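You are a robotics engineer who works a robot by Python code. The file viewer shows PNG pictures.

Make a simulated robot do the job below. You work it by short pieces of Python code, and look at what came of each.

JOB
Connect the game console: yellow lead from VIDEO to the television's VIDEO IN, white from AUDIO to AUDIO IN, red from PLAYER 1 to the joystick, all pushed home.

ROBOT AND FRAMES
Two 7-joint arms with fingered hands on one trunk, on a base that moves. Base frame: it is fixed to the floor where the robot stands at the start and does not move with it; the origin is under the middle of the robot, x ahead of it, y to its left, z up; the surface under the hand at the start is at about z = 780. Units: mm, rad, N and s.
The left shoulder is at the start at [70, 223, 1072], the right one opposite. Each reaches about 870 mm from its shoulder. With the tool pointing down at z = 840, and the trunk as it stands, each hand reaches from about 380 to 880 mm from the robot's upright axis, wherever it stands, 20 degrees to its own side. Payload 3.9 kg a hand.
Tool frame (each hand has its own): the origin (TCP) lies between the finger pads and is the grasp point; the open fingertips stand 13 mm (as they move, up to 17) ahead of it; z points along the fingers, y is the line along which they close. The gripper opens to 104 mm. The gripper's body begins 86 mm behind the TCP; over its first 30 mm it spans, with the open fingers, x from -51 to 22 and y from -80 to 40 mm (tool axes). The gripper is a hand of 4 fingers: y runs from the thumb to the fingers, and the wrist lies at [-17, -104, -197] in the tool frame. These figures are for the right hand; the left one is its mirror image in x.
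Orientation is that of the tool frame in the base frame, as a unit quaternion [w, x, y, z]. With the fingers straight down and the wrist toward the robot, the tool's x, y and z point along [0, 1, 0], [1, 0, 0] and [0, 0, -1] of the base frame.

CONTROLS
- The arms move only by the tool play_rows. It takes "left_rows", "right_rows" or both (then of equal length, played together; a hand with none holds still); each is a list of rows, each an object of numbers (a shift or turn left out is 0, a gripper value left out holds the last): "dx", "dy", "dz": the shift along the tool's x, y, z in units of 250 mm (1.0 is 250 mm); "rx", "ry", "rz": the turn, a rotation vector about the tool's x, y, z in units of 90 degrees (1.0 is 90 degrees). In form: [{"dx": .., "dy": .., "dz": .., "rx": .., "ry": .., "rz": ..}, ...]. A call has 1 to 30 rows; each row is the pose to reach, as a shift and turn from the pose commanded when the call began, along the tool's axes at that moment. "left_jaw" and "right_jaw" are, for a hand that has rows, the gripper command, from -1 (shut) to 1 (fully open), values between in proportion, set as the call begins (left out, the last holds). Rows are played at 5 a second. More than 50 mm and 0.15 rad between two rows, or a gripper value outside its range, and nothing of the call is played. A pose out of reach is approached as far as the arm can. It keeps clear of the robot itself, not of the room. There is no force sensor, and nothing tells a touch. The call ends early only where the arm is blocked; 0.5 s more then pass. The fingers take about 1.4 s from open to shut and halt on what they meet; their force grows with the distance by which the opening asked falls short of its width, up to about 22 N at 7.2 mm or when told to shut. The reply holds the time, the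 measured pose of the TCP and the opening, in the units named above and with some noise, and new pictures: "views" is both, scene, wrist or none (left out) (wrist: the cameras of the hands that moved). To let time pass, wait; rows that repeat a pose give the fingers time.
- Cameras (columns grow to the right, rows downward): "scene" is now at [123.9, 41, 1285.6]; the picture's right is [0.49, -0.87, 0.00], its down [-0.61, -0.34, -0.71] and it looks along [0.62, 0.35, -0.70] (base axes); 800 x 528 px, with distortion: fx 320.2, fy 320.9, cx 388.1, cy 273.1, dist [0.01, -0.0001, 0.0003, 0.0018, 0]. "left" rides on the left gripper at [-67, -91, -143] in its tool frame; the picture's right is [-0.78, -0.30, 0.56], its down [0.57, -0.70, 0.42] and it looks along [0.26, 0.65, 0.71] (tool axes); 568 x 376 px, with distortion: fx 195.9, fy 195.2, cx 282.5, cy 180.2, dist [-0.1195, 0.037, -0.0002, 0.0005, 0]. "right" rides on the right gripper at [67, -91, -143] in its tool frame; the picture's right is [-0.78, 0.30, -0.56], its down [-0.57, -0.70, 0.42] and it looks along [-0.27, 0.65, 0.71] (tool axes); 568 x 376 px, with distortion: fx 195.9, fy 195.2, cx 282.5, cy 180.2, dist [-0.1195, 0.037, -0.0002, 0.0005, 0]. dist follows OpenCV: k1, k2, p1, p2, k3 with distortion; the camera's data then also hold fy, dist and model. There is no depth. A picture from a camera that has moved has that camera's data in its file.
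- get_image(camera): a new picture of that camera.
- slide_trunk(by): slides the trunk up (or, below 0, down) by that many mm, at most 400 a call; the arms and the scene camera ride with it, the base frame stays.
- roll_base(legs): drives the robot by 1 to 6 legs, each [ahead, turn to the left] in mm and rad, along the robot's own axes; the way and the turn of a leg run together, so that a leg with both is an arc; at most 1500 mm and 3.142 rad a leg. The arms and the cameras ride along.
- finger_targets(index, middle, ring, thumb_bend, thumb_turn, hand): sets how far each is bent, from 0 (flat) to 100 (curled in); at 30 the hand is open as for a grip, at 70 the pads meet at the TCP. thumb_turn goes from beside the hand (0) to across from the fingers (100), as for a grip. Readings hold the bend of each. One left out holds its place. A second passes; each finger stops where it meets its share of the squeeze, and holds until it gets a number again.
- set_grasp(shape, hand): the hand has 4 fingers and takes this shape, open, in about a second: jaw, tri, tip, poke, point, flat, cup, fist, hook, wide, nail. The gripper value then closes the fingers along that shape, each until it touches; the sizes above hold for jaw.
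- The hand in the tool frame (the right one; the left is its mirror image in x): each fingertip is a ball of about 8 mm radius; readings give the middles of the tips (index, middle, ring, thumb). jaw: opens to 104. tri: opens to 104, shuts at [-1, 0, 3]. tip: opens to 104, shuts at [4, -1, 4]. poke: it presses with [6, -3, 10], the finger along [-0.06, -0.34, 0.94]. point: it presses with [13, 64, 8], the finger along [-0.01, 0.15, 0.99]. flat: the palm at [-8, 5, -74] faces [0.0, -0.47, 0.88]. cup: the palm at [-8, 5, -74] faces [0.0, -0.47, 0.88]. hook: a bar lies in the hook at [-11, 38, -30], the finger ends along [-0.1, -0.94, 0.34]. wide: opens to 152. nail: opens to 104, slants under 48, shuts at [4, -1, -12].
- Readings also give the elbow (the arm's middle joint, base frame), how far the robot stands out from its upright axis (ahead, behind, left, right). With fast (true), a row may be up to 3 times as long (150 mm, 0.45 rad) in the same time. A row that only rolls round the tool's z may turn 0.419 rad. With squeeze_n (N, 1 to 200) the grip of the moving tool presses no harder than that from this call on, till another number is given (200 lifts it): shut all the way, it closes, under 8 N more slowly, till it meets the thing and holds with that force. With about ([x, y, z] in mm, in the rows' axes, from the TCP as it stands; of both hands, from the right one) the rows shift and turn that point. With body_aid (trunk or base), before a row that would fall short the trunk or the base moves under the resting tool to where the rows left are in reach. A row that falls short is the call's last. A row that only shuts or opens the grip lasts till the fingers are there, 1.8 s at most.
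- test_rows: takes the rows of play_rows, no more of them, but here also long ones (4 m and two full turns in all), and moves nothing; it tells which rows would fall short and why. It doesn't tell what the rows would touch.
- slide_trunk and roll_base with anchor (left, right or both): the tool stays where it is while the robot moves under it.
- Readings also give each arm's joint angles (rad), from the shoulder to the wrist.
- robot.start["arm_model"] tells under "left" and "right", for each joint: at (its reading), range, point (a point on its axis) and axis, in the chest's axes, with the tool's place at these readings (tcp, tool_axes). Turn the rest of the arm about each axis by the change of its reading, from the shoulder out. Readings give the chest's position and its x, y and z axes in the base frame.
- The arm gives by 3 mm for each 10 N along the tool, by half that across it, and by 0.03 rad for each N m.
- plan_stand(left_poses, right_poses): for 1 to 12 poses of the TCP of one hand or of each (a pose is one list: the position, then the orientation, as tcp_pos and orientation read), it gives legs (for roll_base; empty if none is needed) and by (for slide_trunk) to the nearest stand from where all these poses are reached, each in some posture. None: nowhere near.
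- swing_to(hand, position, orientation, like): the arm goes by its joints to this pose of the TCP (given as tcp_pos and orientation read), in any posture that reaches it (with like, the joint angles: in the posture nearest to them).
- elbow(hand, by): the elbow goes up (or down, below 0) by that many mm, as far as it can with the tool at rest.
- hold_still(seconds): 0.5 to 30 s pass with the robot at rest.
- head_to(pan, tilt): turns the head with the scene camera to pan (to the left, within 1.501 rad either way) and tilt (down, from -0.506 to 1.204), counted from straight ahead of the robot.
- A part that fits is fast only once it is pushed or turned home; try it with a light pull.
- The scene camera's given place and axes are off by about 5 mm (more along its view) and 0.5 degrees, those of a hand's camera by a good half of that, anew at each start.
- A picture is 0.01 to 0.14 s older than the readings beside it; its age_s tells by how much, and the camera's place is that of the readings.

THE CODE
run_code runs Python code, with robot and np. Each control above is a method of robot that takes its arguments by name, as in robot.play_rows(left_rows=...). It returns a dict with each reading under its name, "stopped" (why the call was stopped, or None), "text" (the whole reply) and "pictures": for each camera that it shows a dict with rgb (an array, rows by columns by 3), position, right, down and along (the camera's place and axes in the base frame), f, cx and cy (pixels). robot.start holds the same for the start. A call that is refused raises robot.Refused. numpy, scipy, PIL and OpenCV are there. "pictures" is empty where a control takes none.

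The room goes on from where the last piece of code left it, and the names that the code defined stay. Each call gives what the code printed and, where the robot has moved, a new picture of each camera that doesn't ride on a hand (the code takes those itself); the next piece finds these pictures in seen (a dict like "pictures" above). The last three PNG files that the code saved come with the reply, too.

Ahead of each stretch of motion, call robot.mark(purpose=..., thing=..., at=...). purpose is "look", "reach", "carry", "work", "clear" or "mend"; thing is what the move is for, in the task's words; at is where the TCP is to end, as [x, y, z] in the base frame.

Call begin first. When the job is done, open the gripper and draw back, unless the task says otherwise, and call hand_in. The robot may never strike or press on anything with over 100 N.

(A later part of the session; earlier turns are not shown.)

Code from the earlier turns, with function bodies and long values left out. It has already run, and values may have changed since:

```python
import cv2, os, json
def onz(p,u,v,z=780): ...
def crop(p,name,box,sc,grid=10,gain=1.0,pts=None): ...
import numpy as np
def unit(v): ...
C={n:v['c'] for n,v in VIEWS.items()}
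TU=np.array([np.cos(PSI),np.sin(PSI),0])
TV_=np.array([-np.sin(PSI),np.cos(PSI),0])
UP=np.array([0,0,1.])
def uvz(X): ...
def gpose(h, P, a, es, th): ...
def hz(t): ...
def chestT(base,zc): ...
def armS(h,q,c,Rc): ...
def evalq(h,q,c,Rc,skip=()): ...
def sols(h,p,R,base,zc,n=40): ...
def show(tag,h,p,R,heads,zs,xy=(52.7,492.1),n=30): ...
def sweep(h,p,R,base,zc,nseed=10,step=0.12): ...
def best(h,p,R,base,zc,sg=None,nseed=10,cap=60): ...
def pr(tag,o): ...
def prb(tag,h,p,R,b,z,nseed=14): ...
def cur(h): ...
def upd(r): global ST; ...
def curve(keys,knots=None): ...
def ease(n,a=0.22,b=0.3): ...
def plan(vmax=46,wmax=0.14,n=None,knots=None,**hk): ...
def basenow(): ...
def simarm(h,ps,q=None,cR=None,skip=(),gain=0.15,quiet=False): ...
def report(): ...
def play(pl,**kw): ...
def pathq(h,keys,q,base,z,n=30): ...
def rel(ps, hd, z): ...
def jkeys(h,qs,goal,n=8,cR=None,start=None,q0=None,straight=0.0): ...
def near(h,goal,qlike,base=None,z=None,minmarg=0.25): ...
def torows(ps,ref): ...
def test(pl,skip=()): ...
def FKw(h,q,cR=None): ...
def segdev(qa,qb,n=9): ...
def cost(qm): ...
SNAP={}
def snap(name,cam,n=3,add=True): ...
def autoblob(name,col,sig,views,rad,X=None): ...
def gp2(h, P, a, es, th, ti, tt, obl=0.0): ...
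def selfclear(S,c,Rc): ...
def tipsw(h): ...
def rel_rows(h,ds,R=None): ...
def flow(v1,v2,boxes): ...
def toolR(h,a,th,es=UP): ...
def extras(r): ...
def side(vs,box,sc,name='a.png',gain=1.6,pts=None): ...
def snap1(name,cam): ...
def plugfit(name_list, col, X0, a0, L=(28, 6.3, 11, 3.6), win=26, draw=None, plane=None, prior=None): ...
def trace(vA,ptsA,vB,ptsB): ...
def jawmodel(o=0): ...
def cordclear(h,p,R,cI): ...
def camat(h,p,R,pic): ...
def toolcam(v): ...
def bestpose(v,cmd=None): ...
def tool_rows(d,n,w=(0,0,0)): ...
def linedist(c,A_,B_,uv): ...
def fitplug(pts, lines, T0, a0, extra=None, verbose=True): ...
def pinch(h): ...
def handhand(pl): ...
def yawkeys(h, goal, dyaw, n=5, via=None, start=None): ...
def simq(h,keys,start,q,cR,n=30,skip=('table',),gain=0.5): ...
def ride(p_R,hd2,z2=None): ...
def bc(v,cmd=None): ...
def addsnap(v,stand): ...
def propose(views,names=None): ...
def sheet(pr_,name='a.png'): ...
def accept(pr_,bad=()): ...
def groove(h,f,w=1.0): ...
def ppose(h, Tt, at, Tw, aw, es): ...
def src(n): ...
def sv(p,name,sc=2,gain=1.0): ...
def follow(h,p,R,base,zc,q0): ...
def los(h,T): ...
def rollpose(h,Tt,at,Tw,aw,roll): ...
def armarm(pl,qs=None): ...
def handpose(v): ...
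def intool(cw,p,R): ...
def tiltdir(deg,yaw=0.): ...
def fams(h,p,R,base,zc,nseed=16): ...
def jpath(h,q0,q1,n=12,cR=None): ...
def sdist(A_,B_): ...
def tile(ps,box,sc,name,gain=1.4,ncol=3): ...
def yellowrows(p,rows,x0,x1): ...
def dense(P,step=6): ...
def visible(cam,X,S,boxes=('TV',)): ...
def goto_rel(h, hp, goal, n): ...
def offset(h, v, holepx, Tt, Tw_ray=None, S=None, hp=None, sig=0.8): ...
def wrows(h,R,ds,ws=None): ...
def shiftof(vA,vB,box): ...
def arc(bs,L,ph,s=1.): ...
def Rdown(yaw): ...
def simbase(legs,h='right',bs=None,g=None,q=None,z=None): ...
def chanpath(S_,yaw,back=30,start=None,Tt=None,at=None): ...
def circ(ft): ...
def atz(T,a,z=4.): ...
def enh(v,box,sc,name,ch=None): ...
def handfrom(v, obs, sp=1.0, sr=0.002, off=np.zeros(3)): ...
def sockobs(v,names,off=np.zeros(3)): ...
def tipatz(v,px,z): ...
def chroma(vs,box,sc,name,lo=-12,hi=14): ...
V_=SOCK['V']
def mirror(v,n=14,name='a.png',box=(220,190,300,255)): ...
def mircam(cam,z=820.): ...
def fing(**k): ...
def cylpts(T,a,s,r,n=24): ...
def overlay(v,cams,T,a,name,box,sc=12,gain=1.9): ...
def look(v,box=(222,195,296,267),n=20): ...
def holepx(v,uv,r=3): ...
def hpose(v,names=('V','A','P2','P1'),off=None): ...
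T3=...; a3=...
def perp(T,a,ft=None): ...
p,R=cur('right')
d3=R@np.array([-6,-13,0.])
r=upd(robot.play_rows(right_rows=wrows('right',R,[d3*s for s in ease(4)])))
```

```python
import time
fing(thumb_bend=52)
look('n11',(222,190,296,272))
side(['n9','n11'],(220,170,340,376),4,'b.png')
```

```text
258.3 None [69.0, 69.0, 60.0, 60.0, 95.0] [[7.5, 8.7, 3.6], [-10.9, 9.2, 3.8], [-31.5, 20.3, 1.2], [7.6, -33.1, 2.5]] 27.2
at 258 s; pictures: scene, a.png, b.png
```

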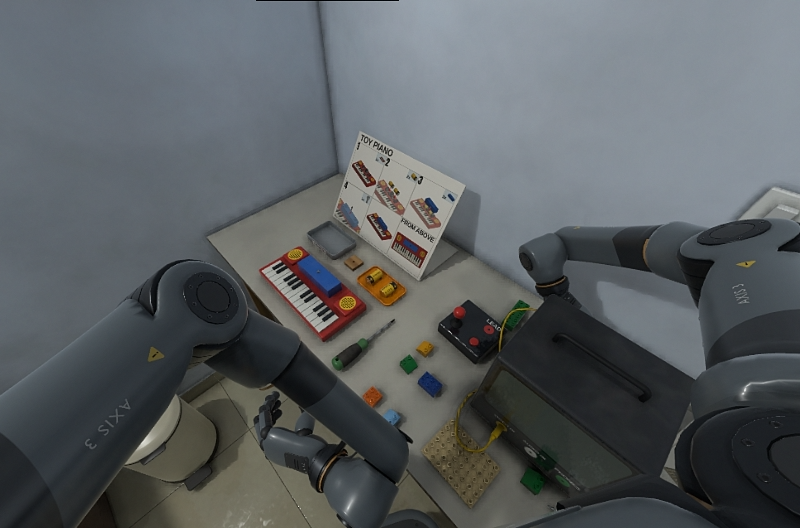

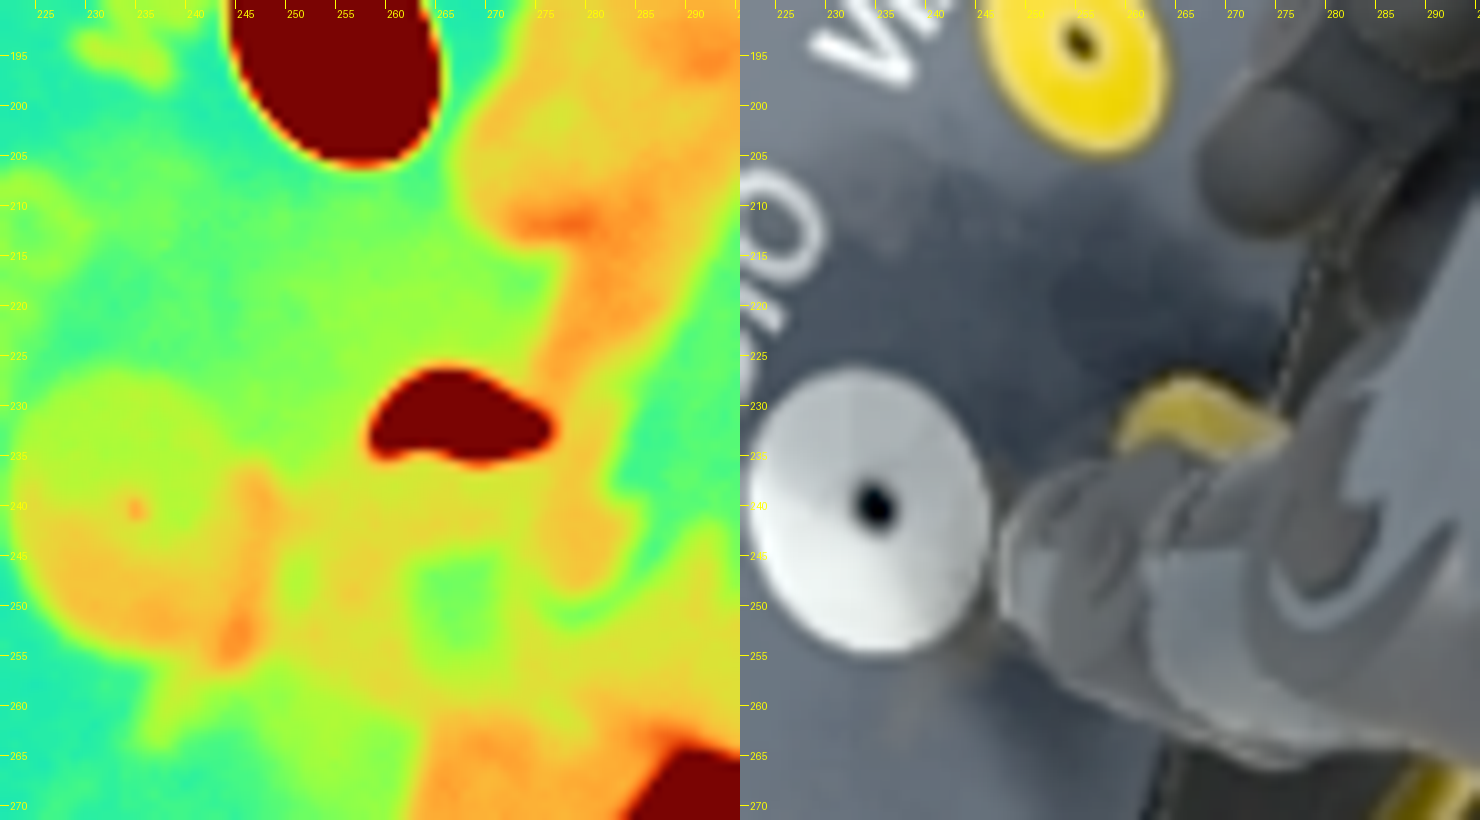

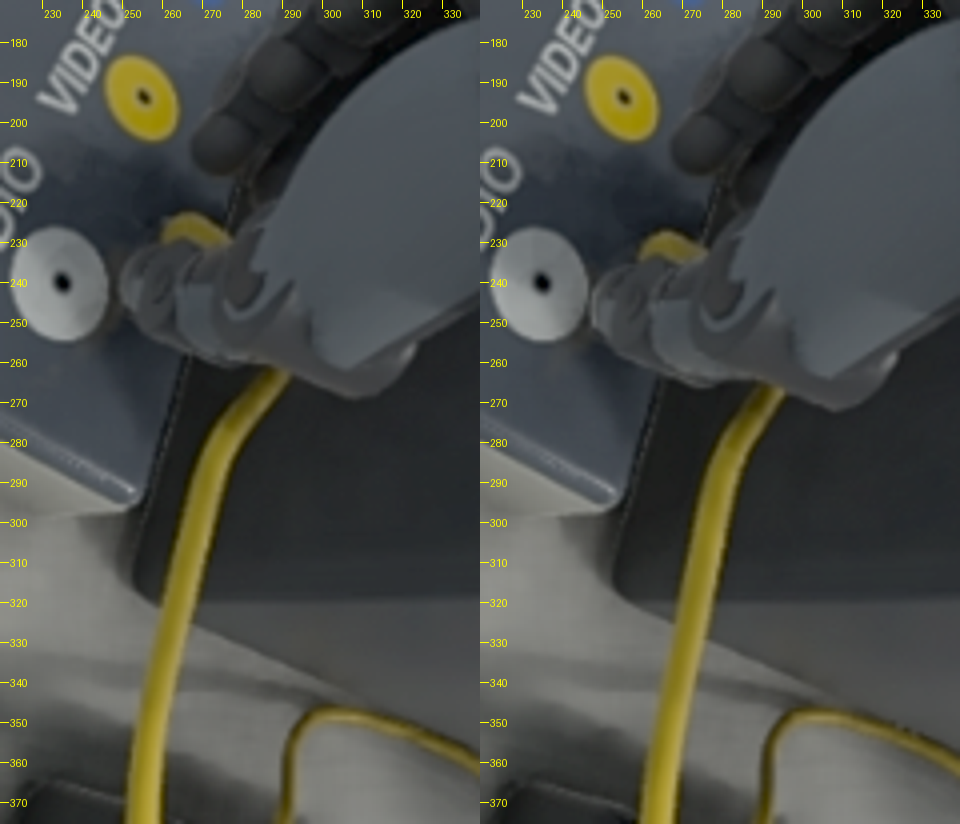

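```python
hp,ct,cm=hpose('n11')
T4,a4=fitplug([(ct,14,np.array([265.0,233.6]),0.8),(cm,14,np.array([251.0,241.0]),1.5)],[(ct,np.array([273.0,238.2]),0.7),(cm,np.array([237.5,261]),2.0)],T3,a3,extra=lambda T,a:list((a-a3)/0.1)+[((hp[0]+hp[1]@T)[2]-821)/0.7])
overlay('n11',[ct,cm],T4,a4,'a.png',(228,200,318,280))
Tw=hp[0]+hp[1]@T4;d4=V_+2.5*UP-Tw;print(uvz(Tw),uvz(V_)-uvz(Tw));perp(T4,a4)
```

```text
V [255.5 193.9] A [235.1 240.2] P2 [269.5 162.7] P1 [279.3 140.7] handfrom [ 0.   0.8 -0.6] [-0.1  0.  -0.9] res [ 0.2 -0.5 -0.5  0.2 -0.4  0.2  0.7  0.6]
tip [ 3.04 -6.77 31.56] a [0.34 0.43 0.84] res [ 0.6  0.  -0.5 -0.8 -0.4 -0.3  0.4 -0.4  0.1 -0.2] sd [1.33 1.36 0.74 4.02 2.72]
[726.54 657.64 820.87] [ 18.72 -34.54   1.15]
index e1 10.3 e2 26.5 dist 28.4 s 15.3
mid e1 -7.1 e2 26.8 dist 27.7 s 21.2
ring e1 -27.4 e2 37.9 dist 46.8 s 25.7
thumb e1 17.3 e2 -10.3 dist 20.1 s 34.0
at 258 s; pictures: a.png
```

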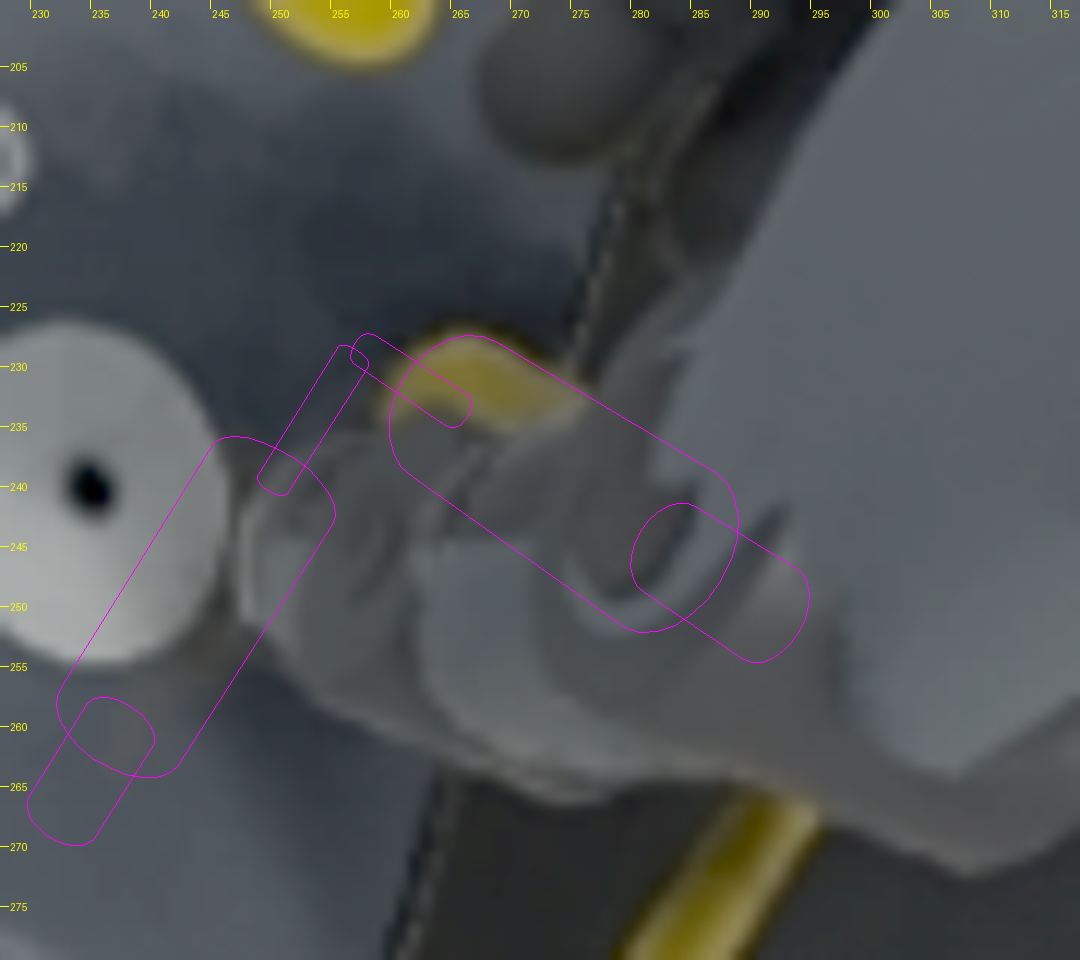

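```python
T5,a5=fitplug([(ct,0,np.array([260.5,230.8]),0.7),(ct,14,np.array([264.8,233.6]),0.6),(cm,14,np.array([251.0,241.0]),1.5)],[(ct,np.array([273.0,238.2]),0.7),(cm,np.array([237.5,261]),2.5)],T4,a4,extra=lambda T,a:[((hp[0]+hp[1]@T)[2]-821)/0.7])
overlay('n11',[ct,cm],T5,a5,'a.png',(228,200,318,280));perp(T5,a5)
for s in (0,14,28,42,53): print(s,(T5-s*a5).round(1))
hp7,ct7,cm7=hpose('n7')
T6,a6=fitplug([(ct7,0,np.array([261.0,224.6]),0.5),(ct7,14,np.array([265.6,228.0]),0.6),(cm7,14,np.array([252.3,236.3]),1.5)],[(ct7,np.array([274.0,234.0]),0.7),(cm7,np.array([244.8,245.7]),1.5)],T3,a3,extra=lambda T,a:[((hp7[0]+hp7[1]@T)[2]-821)/0.7])
overlay('n7',[ct7,cm7],T6,a6,'b.png',(228,200,318,280));perp(T6,a6,SNAP['n7']['st']['right_fingertips'])
```

```text
tip [ 0.18 -6.85 32.18] a [0.16 0.44 0.89] res [-0.8 -0.7  1.4  0.6 -0.5 -0.6 -0.5 -2.  -0.5] sd [0.8  0.74 0.71 3.32 2.04]
index e1 10.2 e2 26.6 dist 28.5 s 17.4
mid e1 -8.1 e2 27.0 dist 28.1 s 19.9
ring e1 -28.8 e2 38.1 dist 47.7 s 20.5
thumb e1 13.3 e2 -10.4 dist 16.9 s 36.6
0 [ 0.2 -6.9 32.2]
14 [ -2.  -13.   19.8]
28 [ -4.2 -19.1   7.4]
42 [ -6.4 -25.2  -5. ]
53 [ -8.1 -30.  -14.8]
V [255.6 205.4] A [234.3 256.3] P2 [269.6 170.9] P1 [279.7 147.2] handfrom [-0.2  1.   0.2] [-0.9 -0.1 -1.3] res [-0.1 -0.9 -0.8  0.5  0.4  0.5  1.   0.2]
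tip [ 1.82 -0.61 32.24] a [0.18 0.49 0.85] res [-0.3 -0.3  1.1  0.8 -0.5 -1.  -0.3 -1.3 -0.4] sd [0.63 0.63 0.7  2.7  1.83]
index e1 10.0 e2 25.6 dist 27.5 s 16.4
mid e1 -9.3 e2 25.7 dist 27.3 s 20.9
ring e1 -29.9 e2 33.5 dist 44.9 s 22.3
thumb e1 13.2 e2 -9.2 dist 16.1 s 37.3
at 258 s; pictures: a.png, b.png
```

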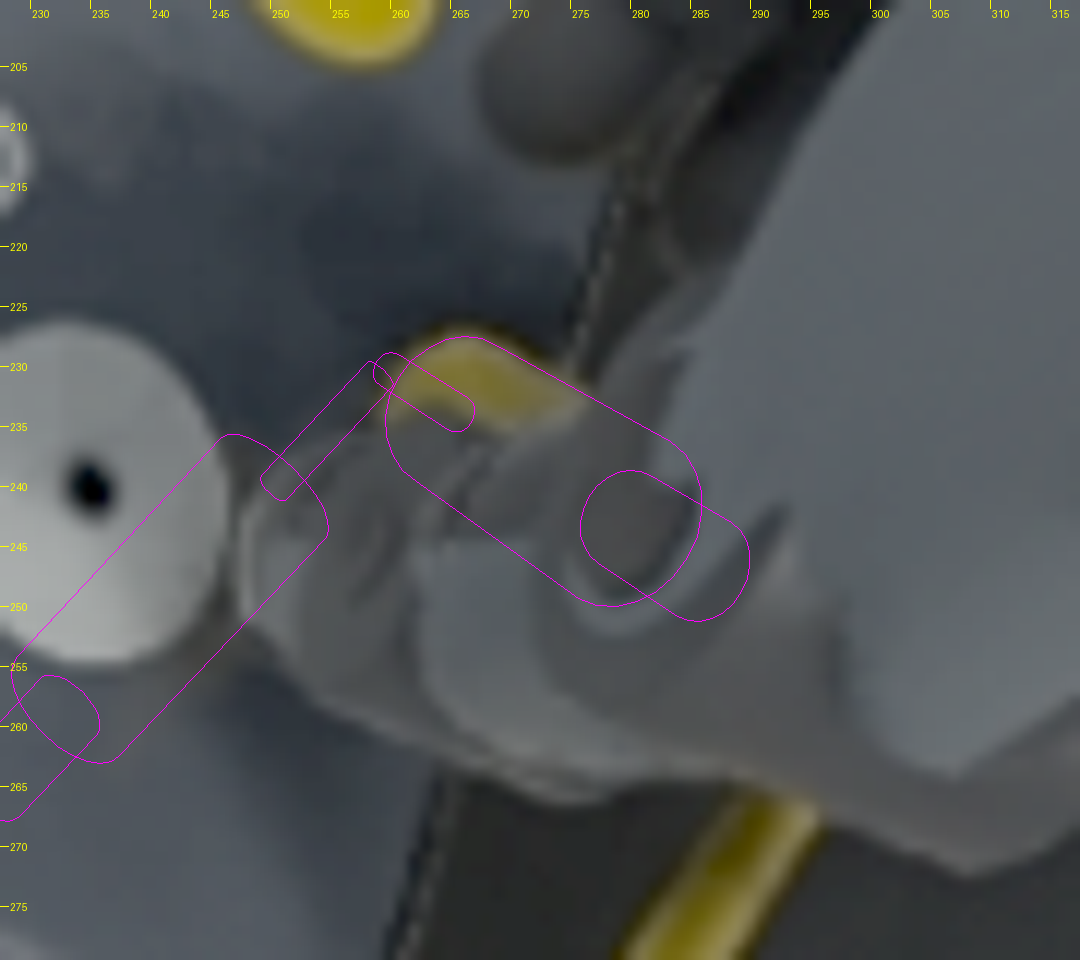

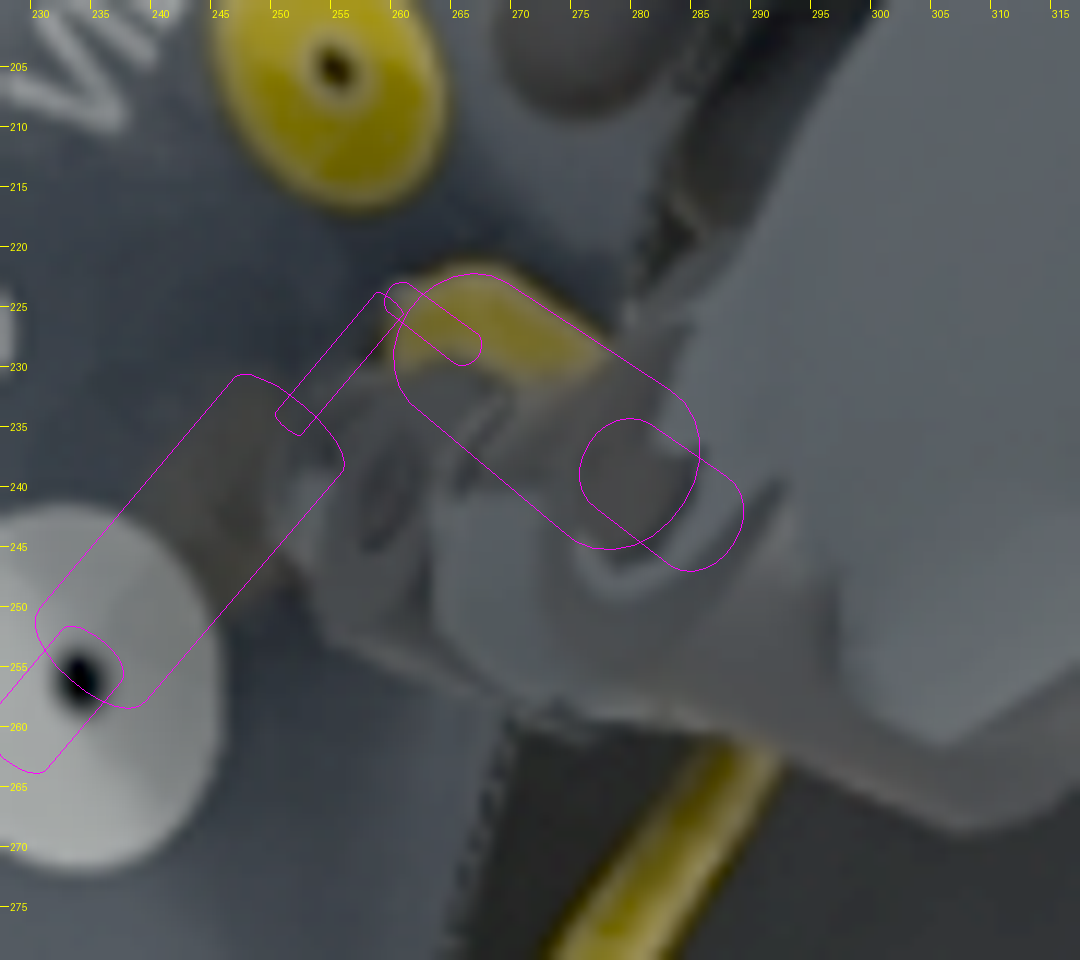

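```python
p,R=cur('right')
d4=20*TU-33*TV_+5.5*UP
ds=[d4*s+UP*5.5*(min(1,s*3.5)-s) for s in ease(6)]
test({'right':[(p+d,R) for d in ds]})
robot.mark(purpose='mend',thing='yellow lead, console plug',at=(p+d4).tolist())
r=upd(robot.play_rows(right_rows=wrows('right',R,ds)));print(r['stopped'],r['right_tcp_pos'],r['right_bend'],r['right_fingertips'])
look('n12',(222,200,296,282))
side(['n11','n12'],(220,170,340,376),4,'b.png')
```

```text
right 6 rows hand (12.5, 'TV', 'palm', 0) arm (24.7, 'TV', 'fore', 0) marg (0.42, 6, 0) self 203.6 q [ 0.96  1.22 -1.75  0.96 -1.51  1.55 -0.64] elbow [ 565.  599. 1274.]
['every row is in reach']
None [696.7, 679.4, 860.0] [69.0, 69.0, 60.0, 60.0, 95.0] [[7.5, 8.7, 3.6], [-10.9, 9.2, 3.8], [-31.5, 20.3, 1.2], [7.6, -33.1, 2.5]]
at 260 s; pictures: scene, a.png, b.png
```

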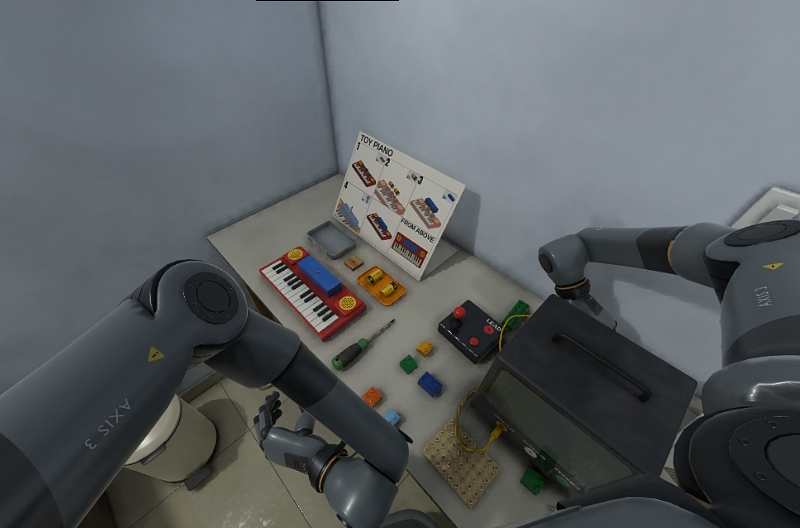

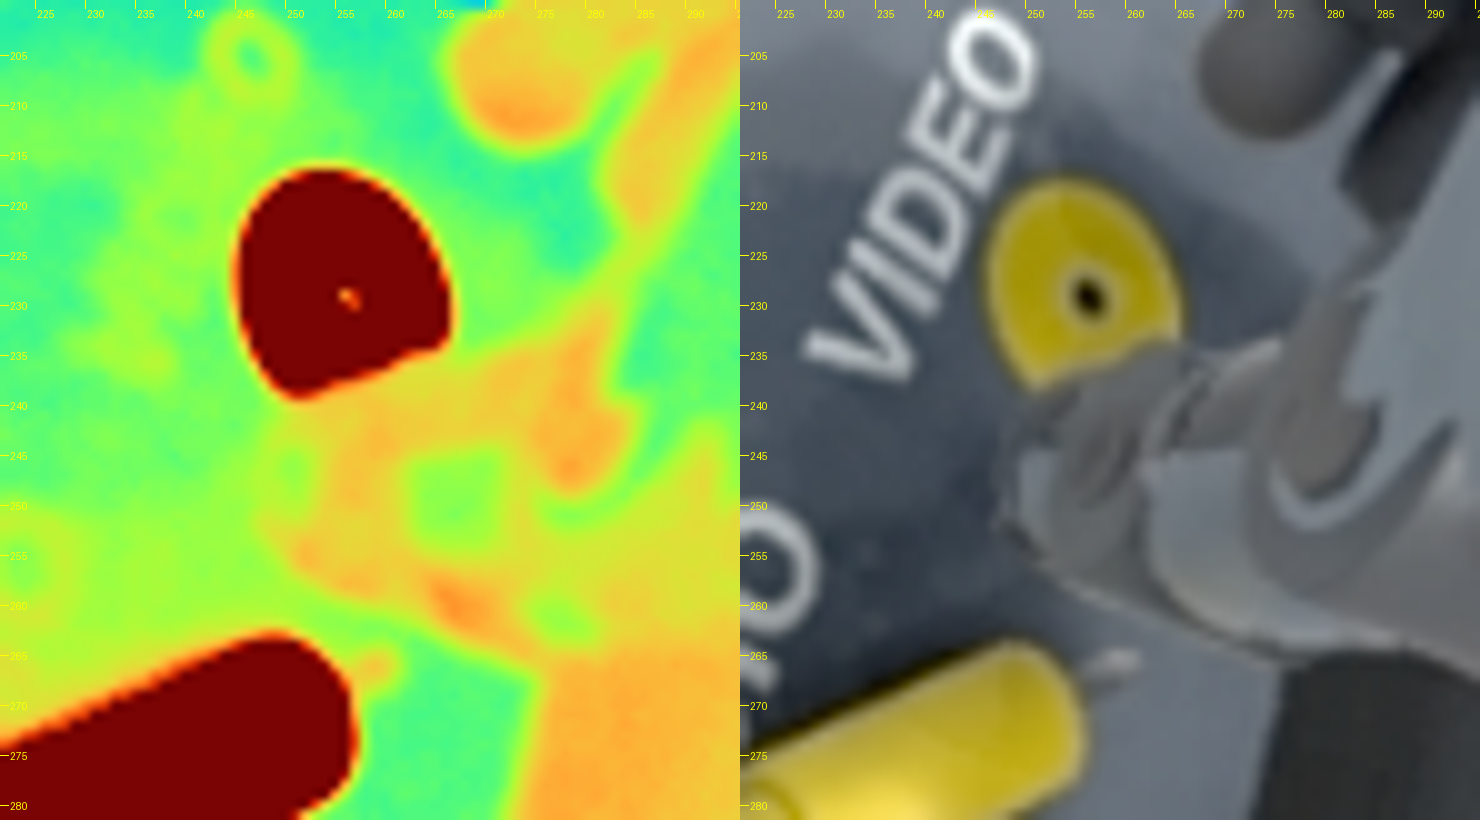

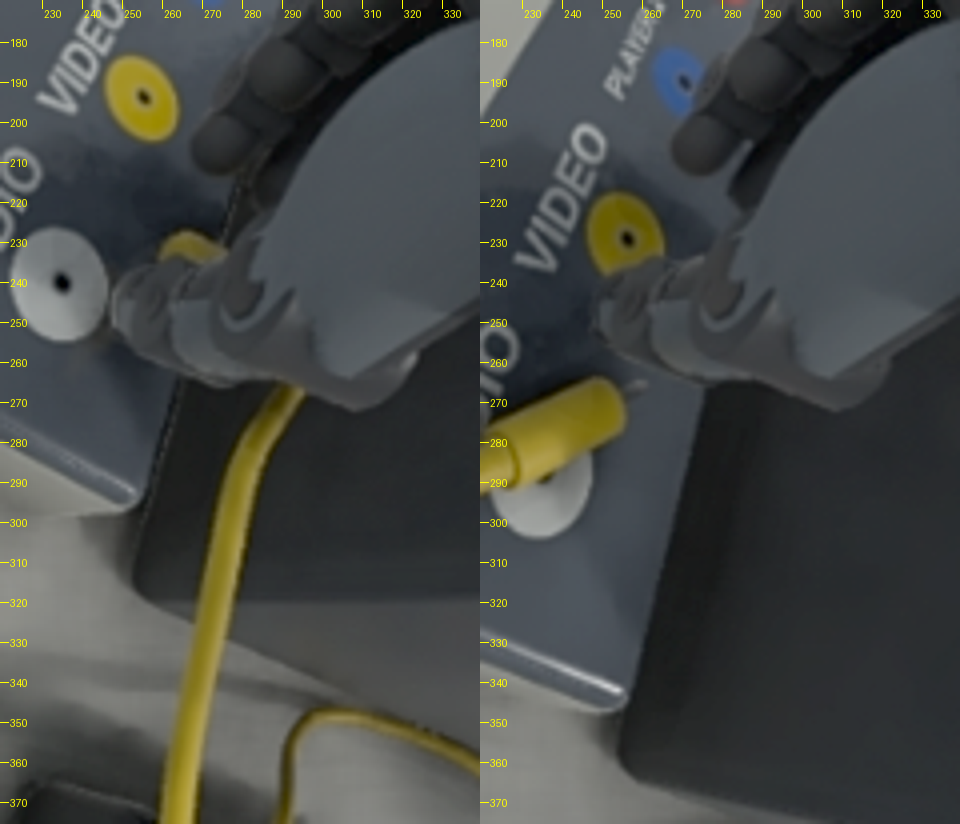

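```python
sv(SNAP['n12']['p'],'a.png',2,1.6)
snap('n12s','scene',6,add=False)
crop(SNAP['n12s']['p'],'b.png',(410,260,640,500),4,20,1.5)
```

```text
at 260 s; pictures: a.png, b.png
```

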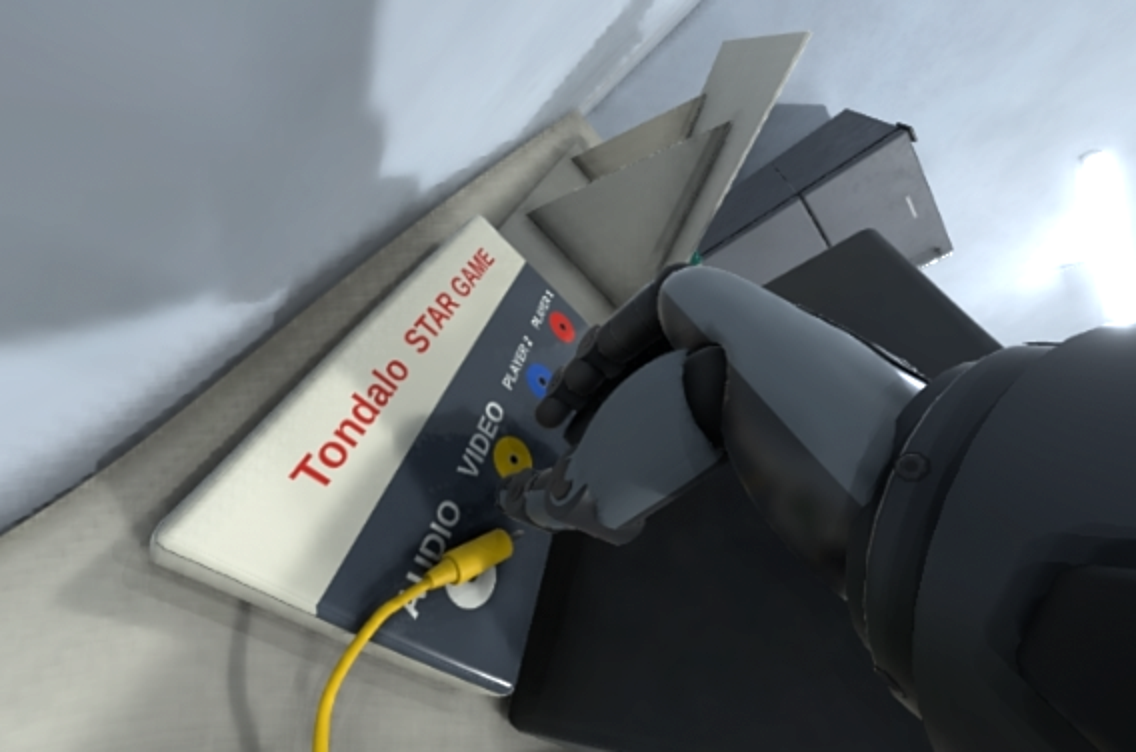

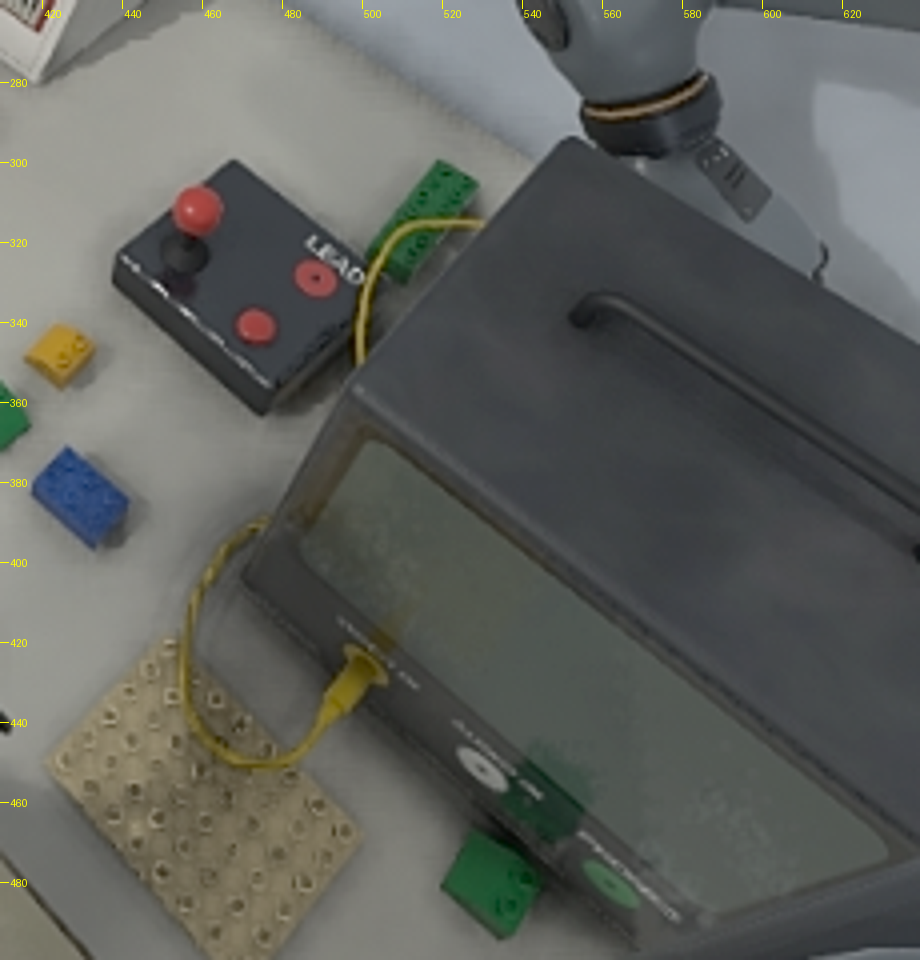

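```python
crop(SNAP['n12']['p'],'a.png',(150,245,280,376),8,5,1.9)
a=SNAP['n12']['f'];box=(150,245,280,376);sub=a[box[1]:box[3],box[0]:box[2]];s=(sub[...,0]+sub[...,1])/2-sub[...,2]
full=np.zeros((376,568,3),np.uint8);full[box[1]:box[3],box[0]:box[2]]=cv2.applyColorMap(np.clip((s+18)/30*255,0,255).astype(np.uint8),cv2.COLORMAP_TURBO)[...,::-1];crop(full,'b.png',box,8,5,1.0)
hp,ct,cm=hpose('n12',('V','P2','P1'))
```

```text
V [256.5 229.3] P2 [270.6 190. ] P1 [280.7 162.8] handfrom [-0.5  0.4 -0.6] [-0.   0.1 -1. ] res [-0.5 -0.6 -0.1  0.6  0.8  0.5]
at 260 s; pictures: a.png, b.png
```

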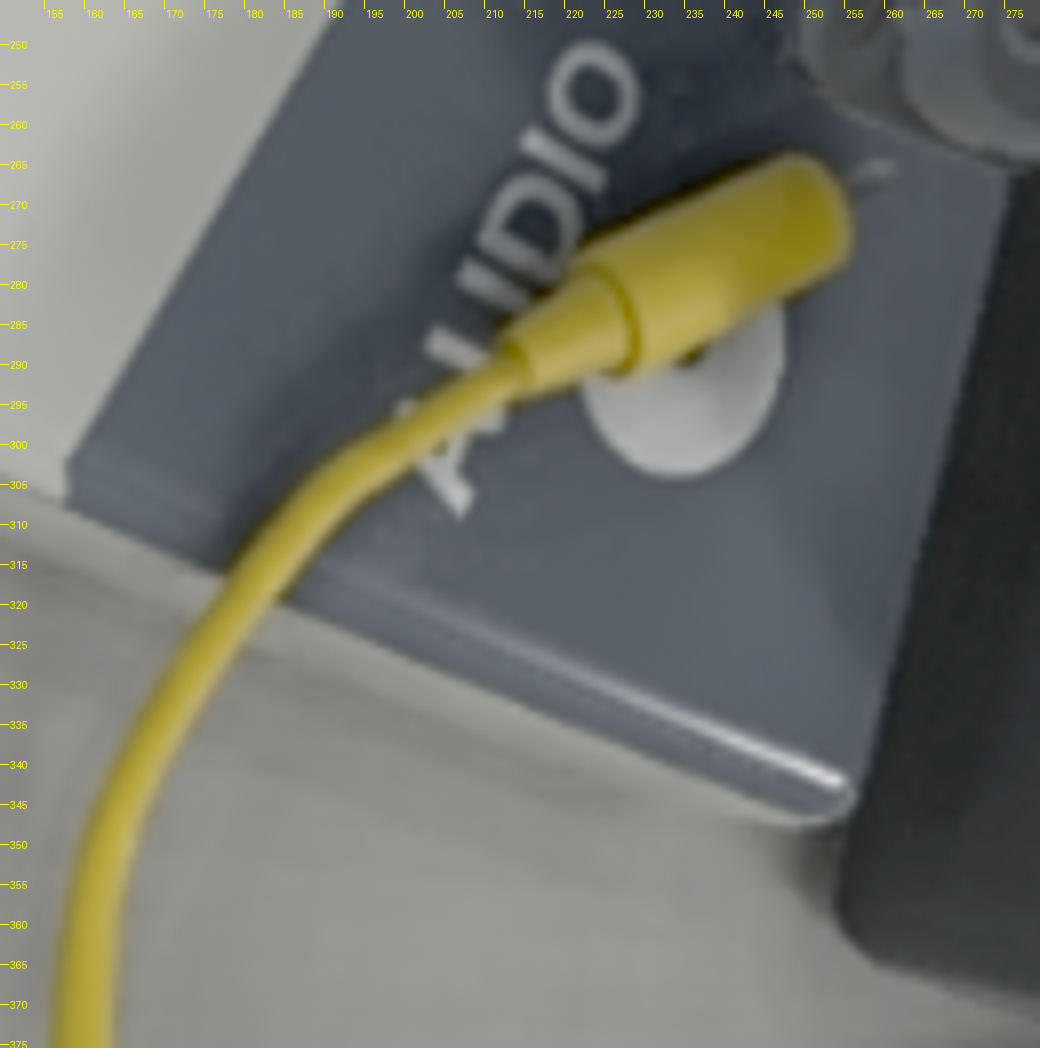

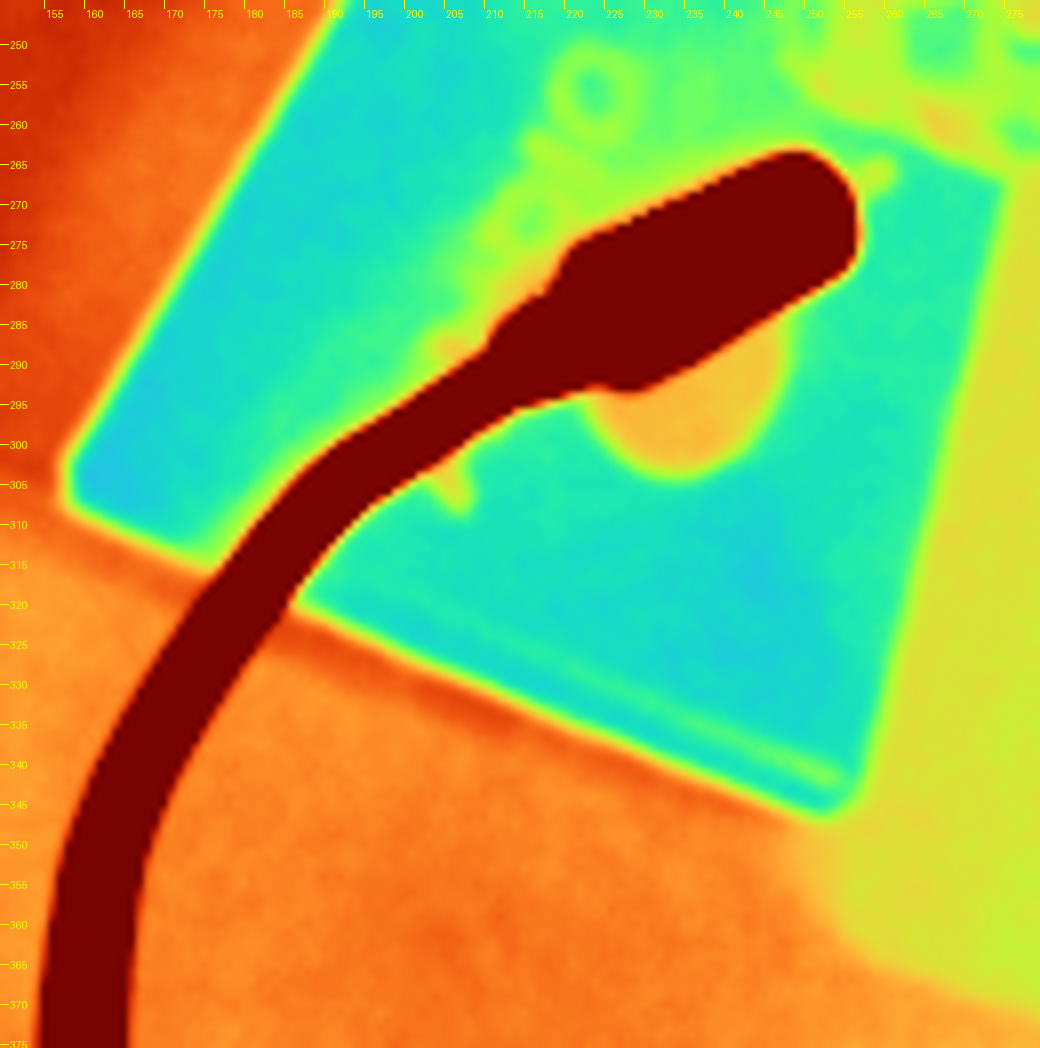

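```python
cw=camat('right',*hp,SNAP['n12']['p'])
pts=[(0,(261,265.3)),(14,(250.7,270.8)),(42,(224.5,284.3)),(53,(213,290.5))]
for z in (826.5,828,832): print(z,[uvz(onz(cw,*q,z)).round(1) for s,q in pts],np.linalg.norm(onz(cw,*pts[1][1],z)-onz(cw,*pts[2][1],z)))
Tq,aq=fitplug([(cw,s,np.array(q,float),0.7) for s,q in pts],[],onz(cw,261,265.3,826),unit(-TU-TV_),extra=lambda T,a:[((T-14*a)[2]-827)/1.0])
print(uvz(Tq),uvz(Tq-53*aq))
overlay('n12',[cw,mircam(cw)],Tq,aq,'a.png',(190,245,280,315))
cs=C['n12s']
for q in [(190,305),(172,328),(162,350),(159.5,374)]:
    print(q,[uvz(onz(cw,*q,z)).round(0) for z in (822,835,850)])
for q in [(529,315.5),(515,315.5),(507,319),(501,330),(499.5,348)]:
    print(q,[uvz(onz(cs,*q,z)).round(0) for z in (790,822,850)])
```

```text
826.5 [array([729.5, 656.4, 826.5]), array([738.3, 666.2, 826.5]), array([757.3, 686.9, 826.5]), array([764.2, 694.8, 826.5])] 28.06553897987644
828 [array([730.5, 657.2, 828. ]), array([739.3, 666.9, 828. ]), array([758. , 687.4, 828. ]), array([764.8, 695.2, 828. ])] 27.785441763493033
832 [array([733.2, 659.2, 832. ]), array([741.7, 668.7, 832. ]), array([760. , 688.7, 832. ]), array([766.6, 696.3, 832. ])] 27.038515853137223
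tip [676.77 710.43 826.5 ] a [-0.62 -0.79 -0.04] res [ 0.1 -0.1 -0.3  0.1  0.5 -0.  -0.3 -0.  -0. ] sd [0.74 0.68 0.93 1.37 1.21]
[729.41 656.27 826.5 ] [765.15 695.36 828.36]
(190, 305) [array([774., 709., 822.]), array([779., 711., 835.]), array([784., 714., 850.])]
(172, 328) [array([778., 725., 822.]), array([782., 725., 835.]), array([788., 726., 850.])]
(162, 350) [array([777., 736., 822.]), array([782., 736., 835.]), array([787., 735., 850.])]
(159.5, 374) [array([772., 745., 822.]), array([777., 744., 835.]), array([782., 743., 850.])]
(529, 315.5) [array([787., 751., 790.]), array([760., 747., 822.]), array([737., 744., 850.])]
(515, 315.5) [array([760., 777., 790.]), array([734., 772., 822.]), array([712., 768., 850.])]
(507, 319) [array([735., 786., 790.]), array([710., 781., 822.]), array([688., 776., 850.])]
(501, 330) [array([694., 778., 790.]), array([671., 773., 822.]), array([651., 769., 850.])]
(499.5, 348) [array([647., 752., 790.]), array([626., 748., 822.]), array([608., 745., 850.])]
at 260 s; pictures: a.png
```

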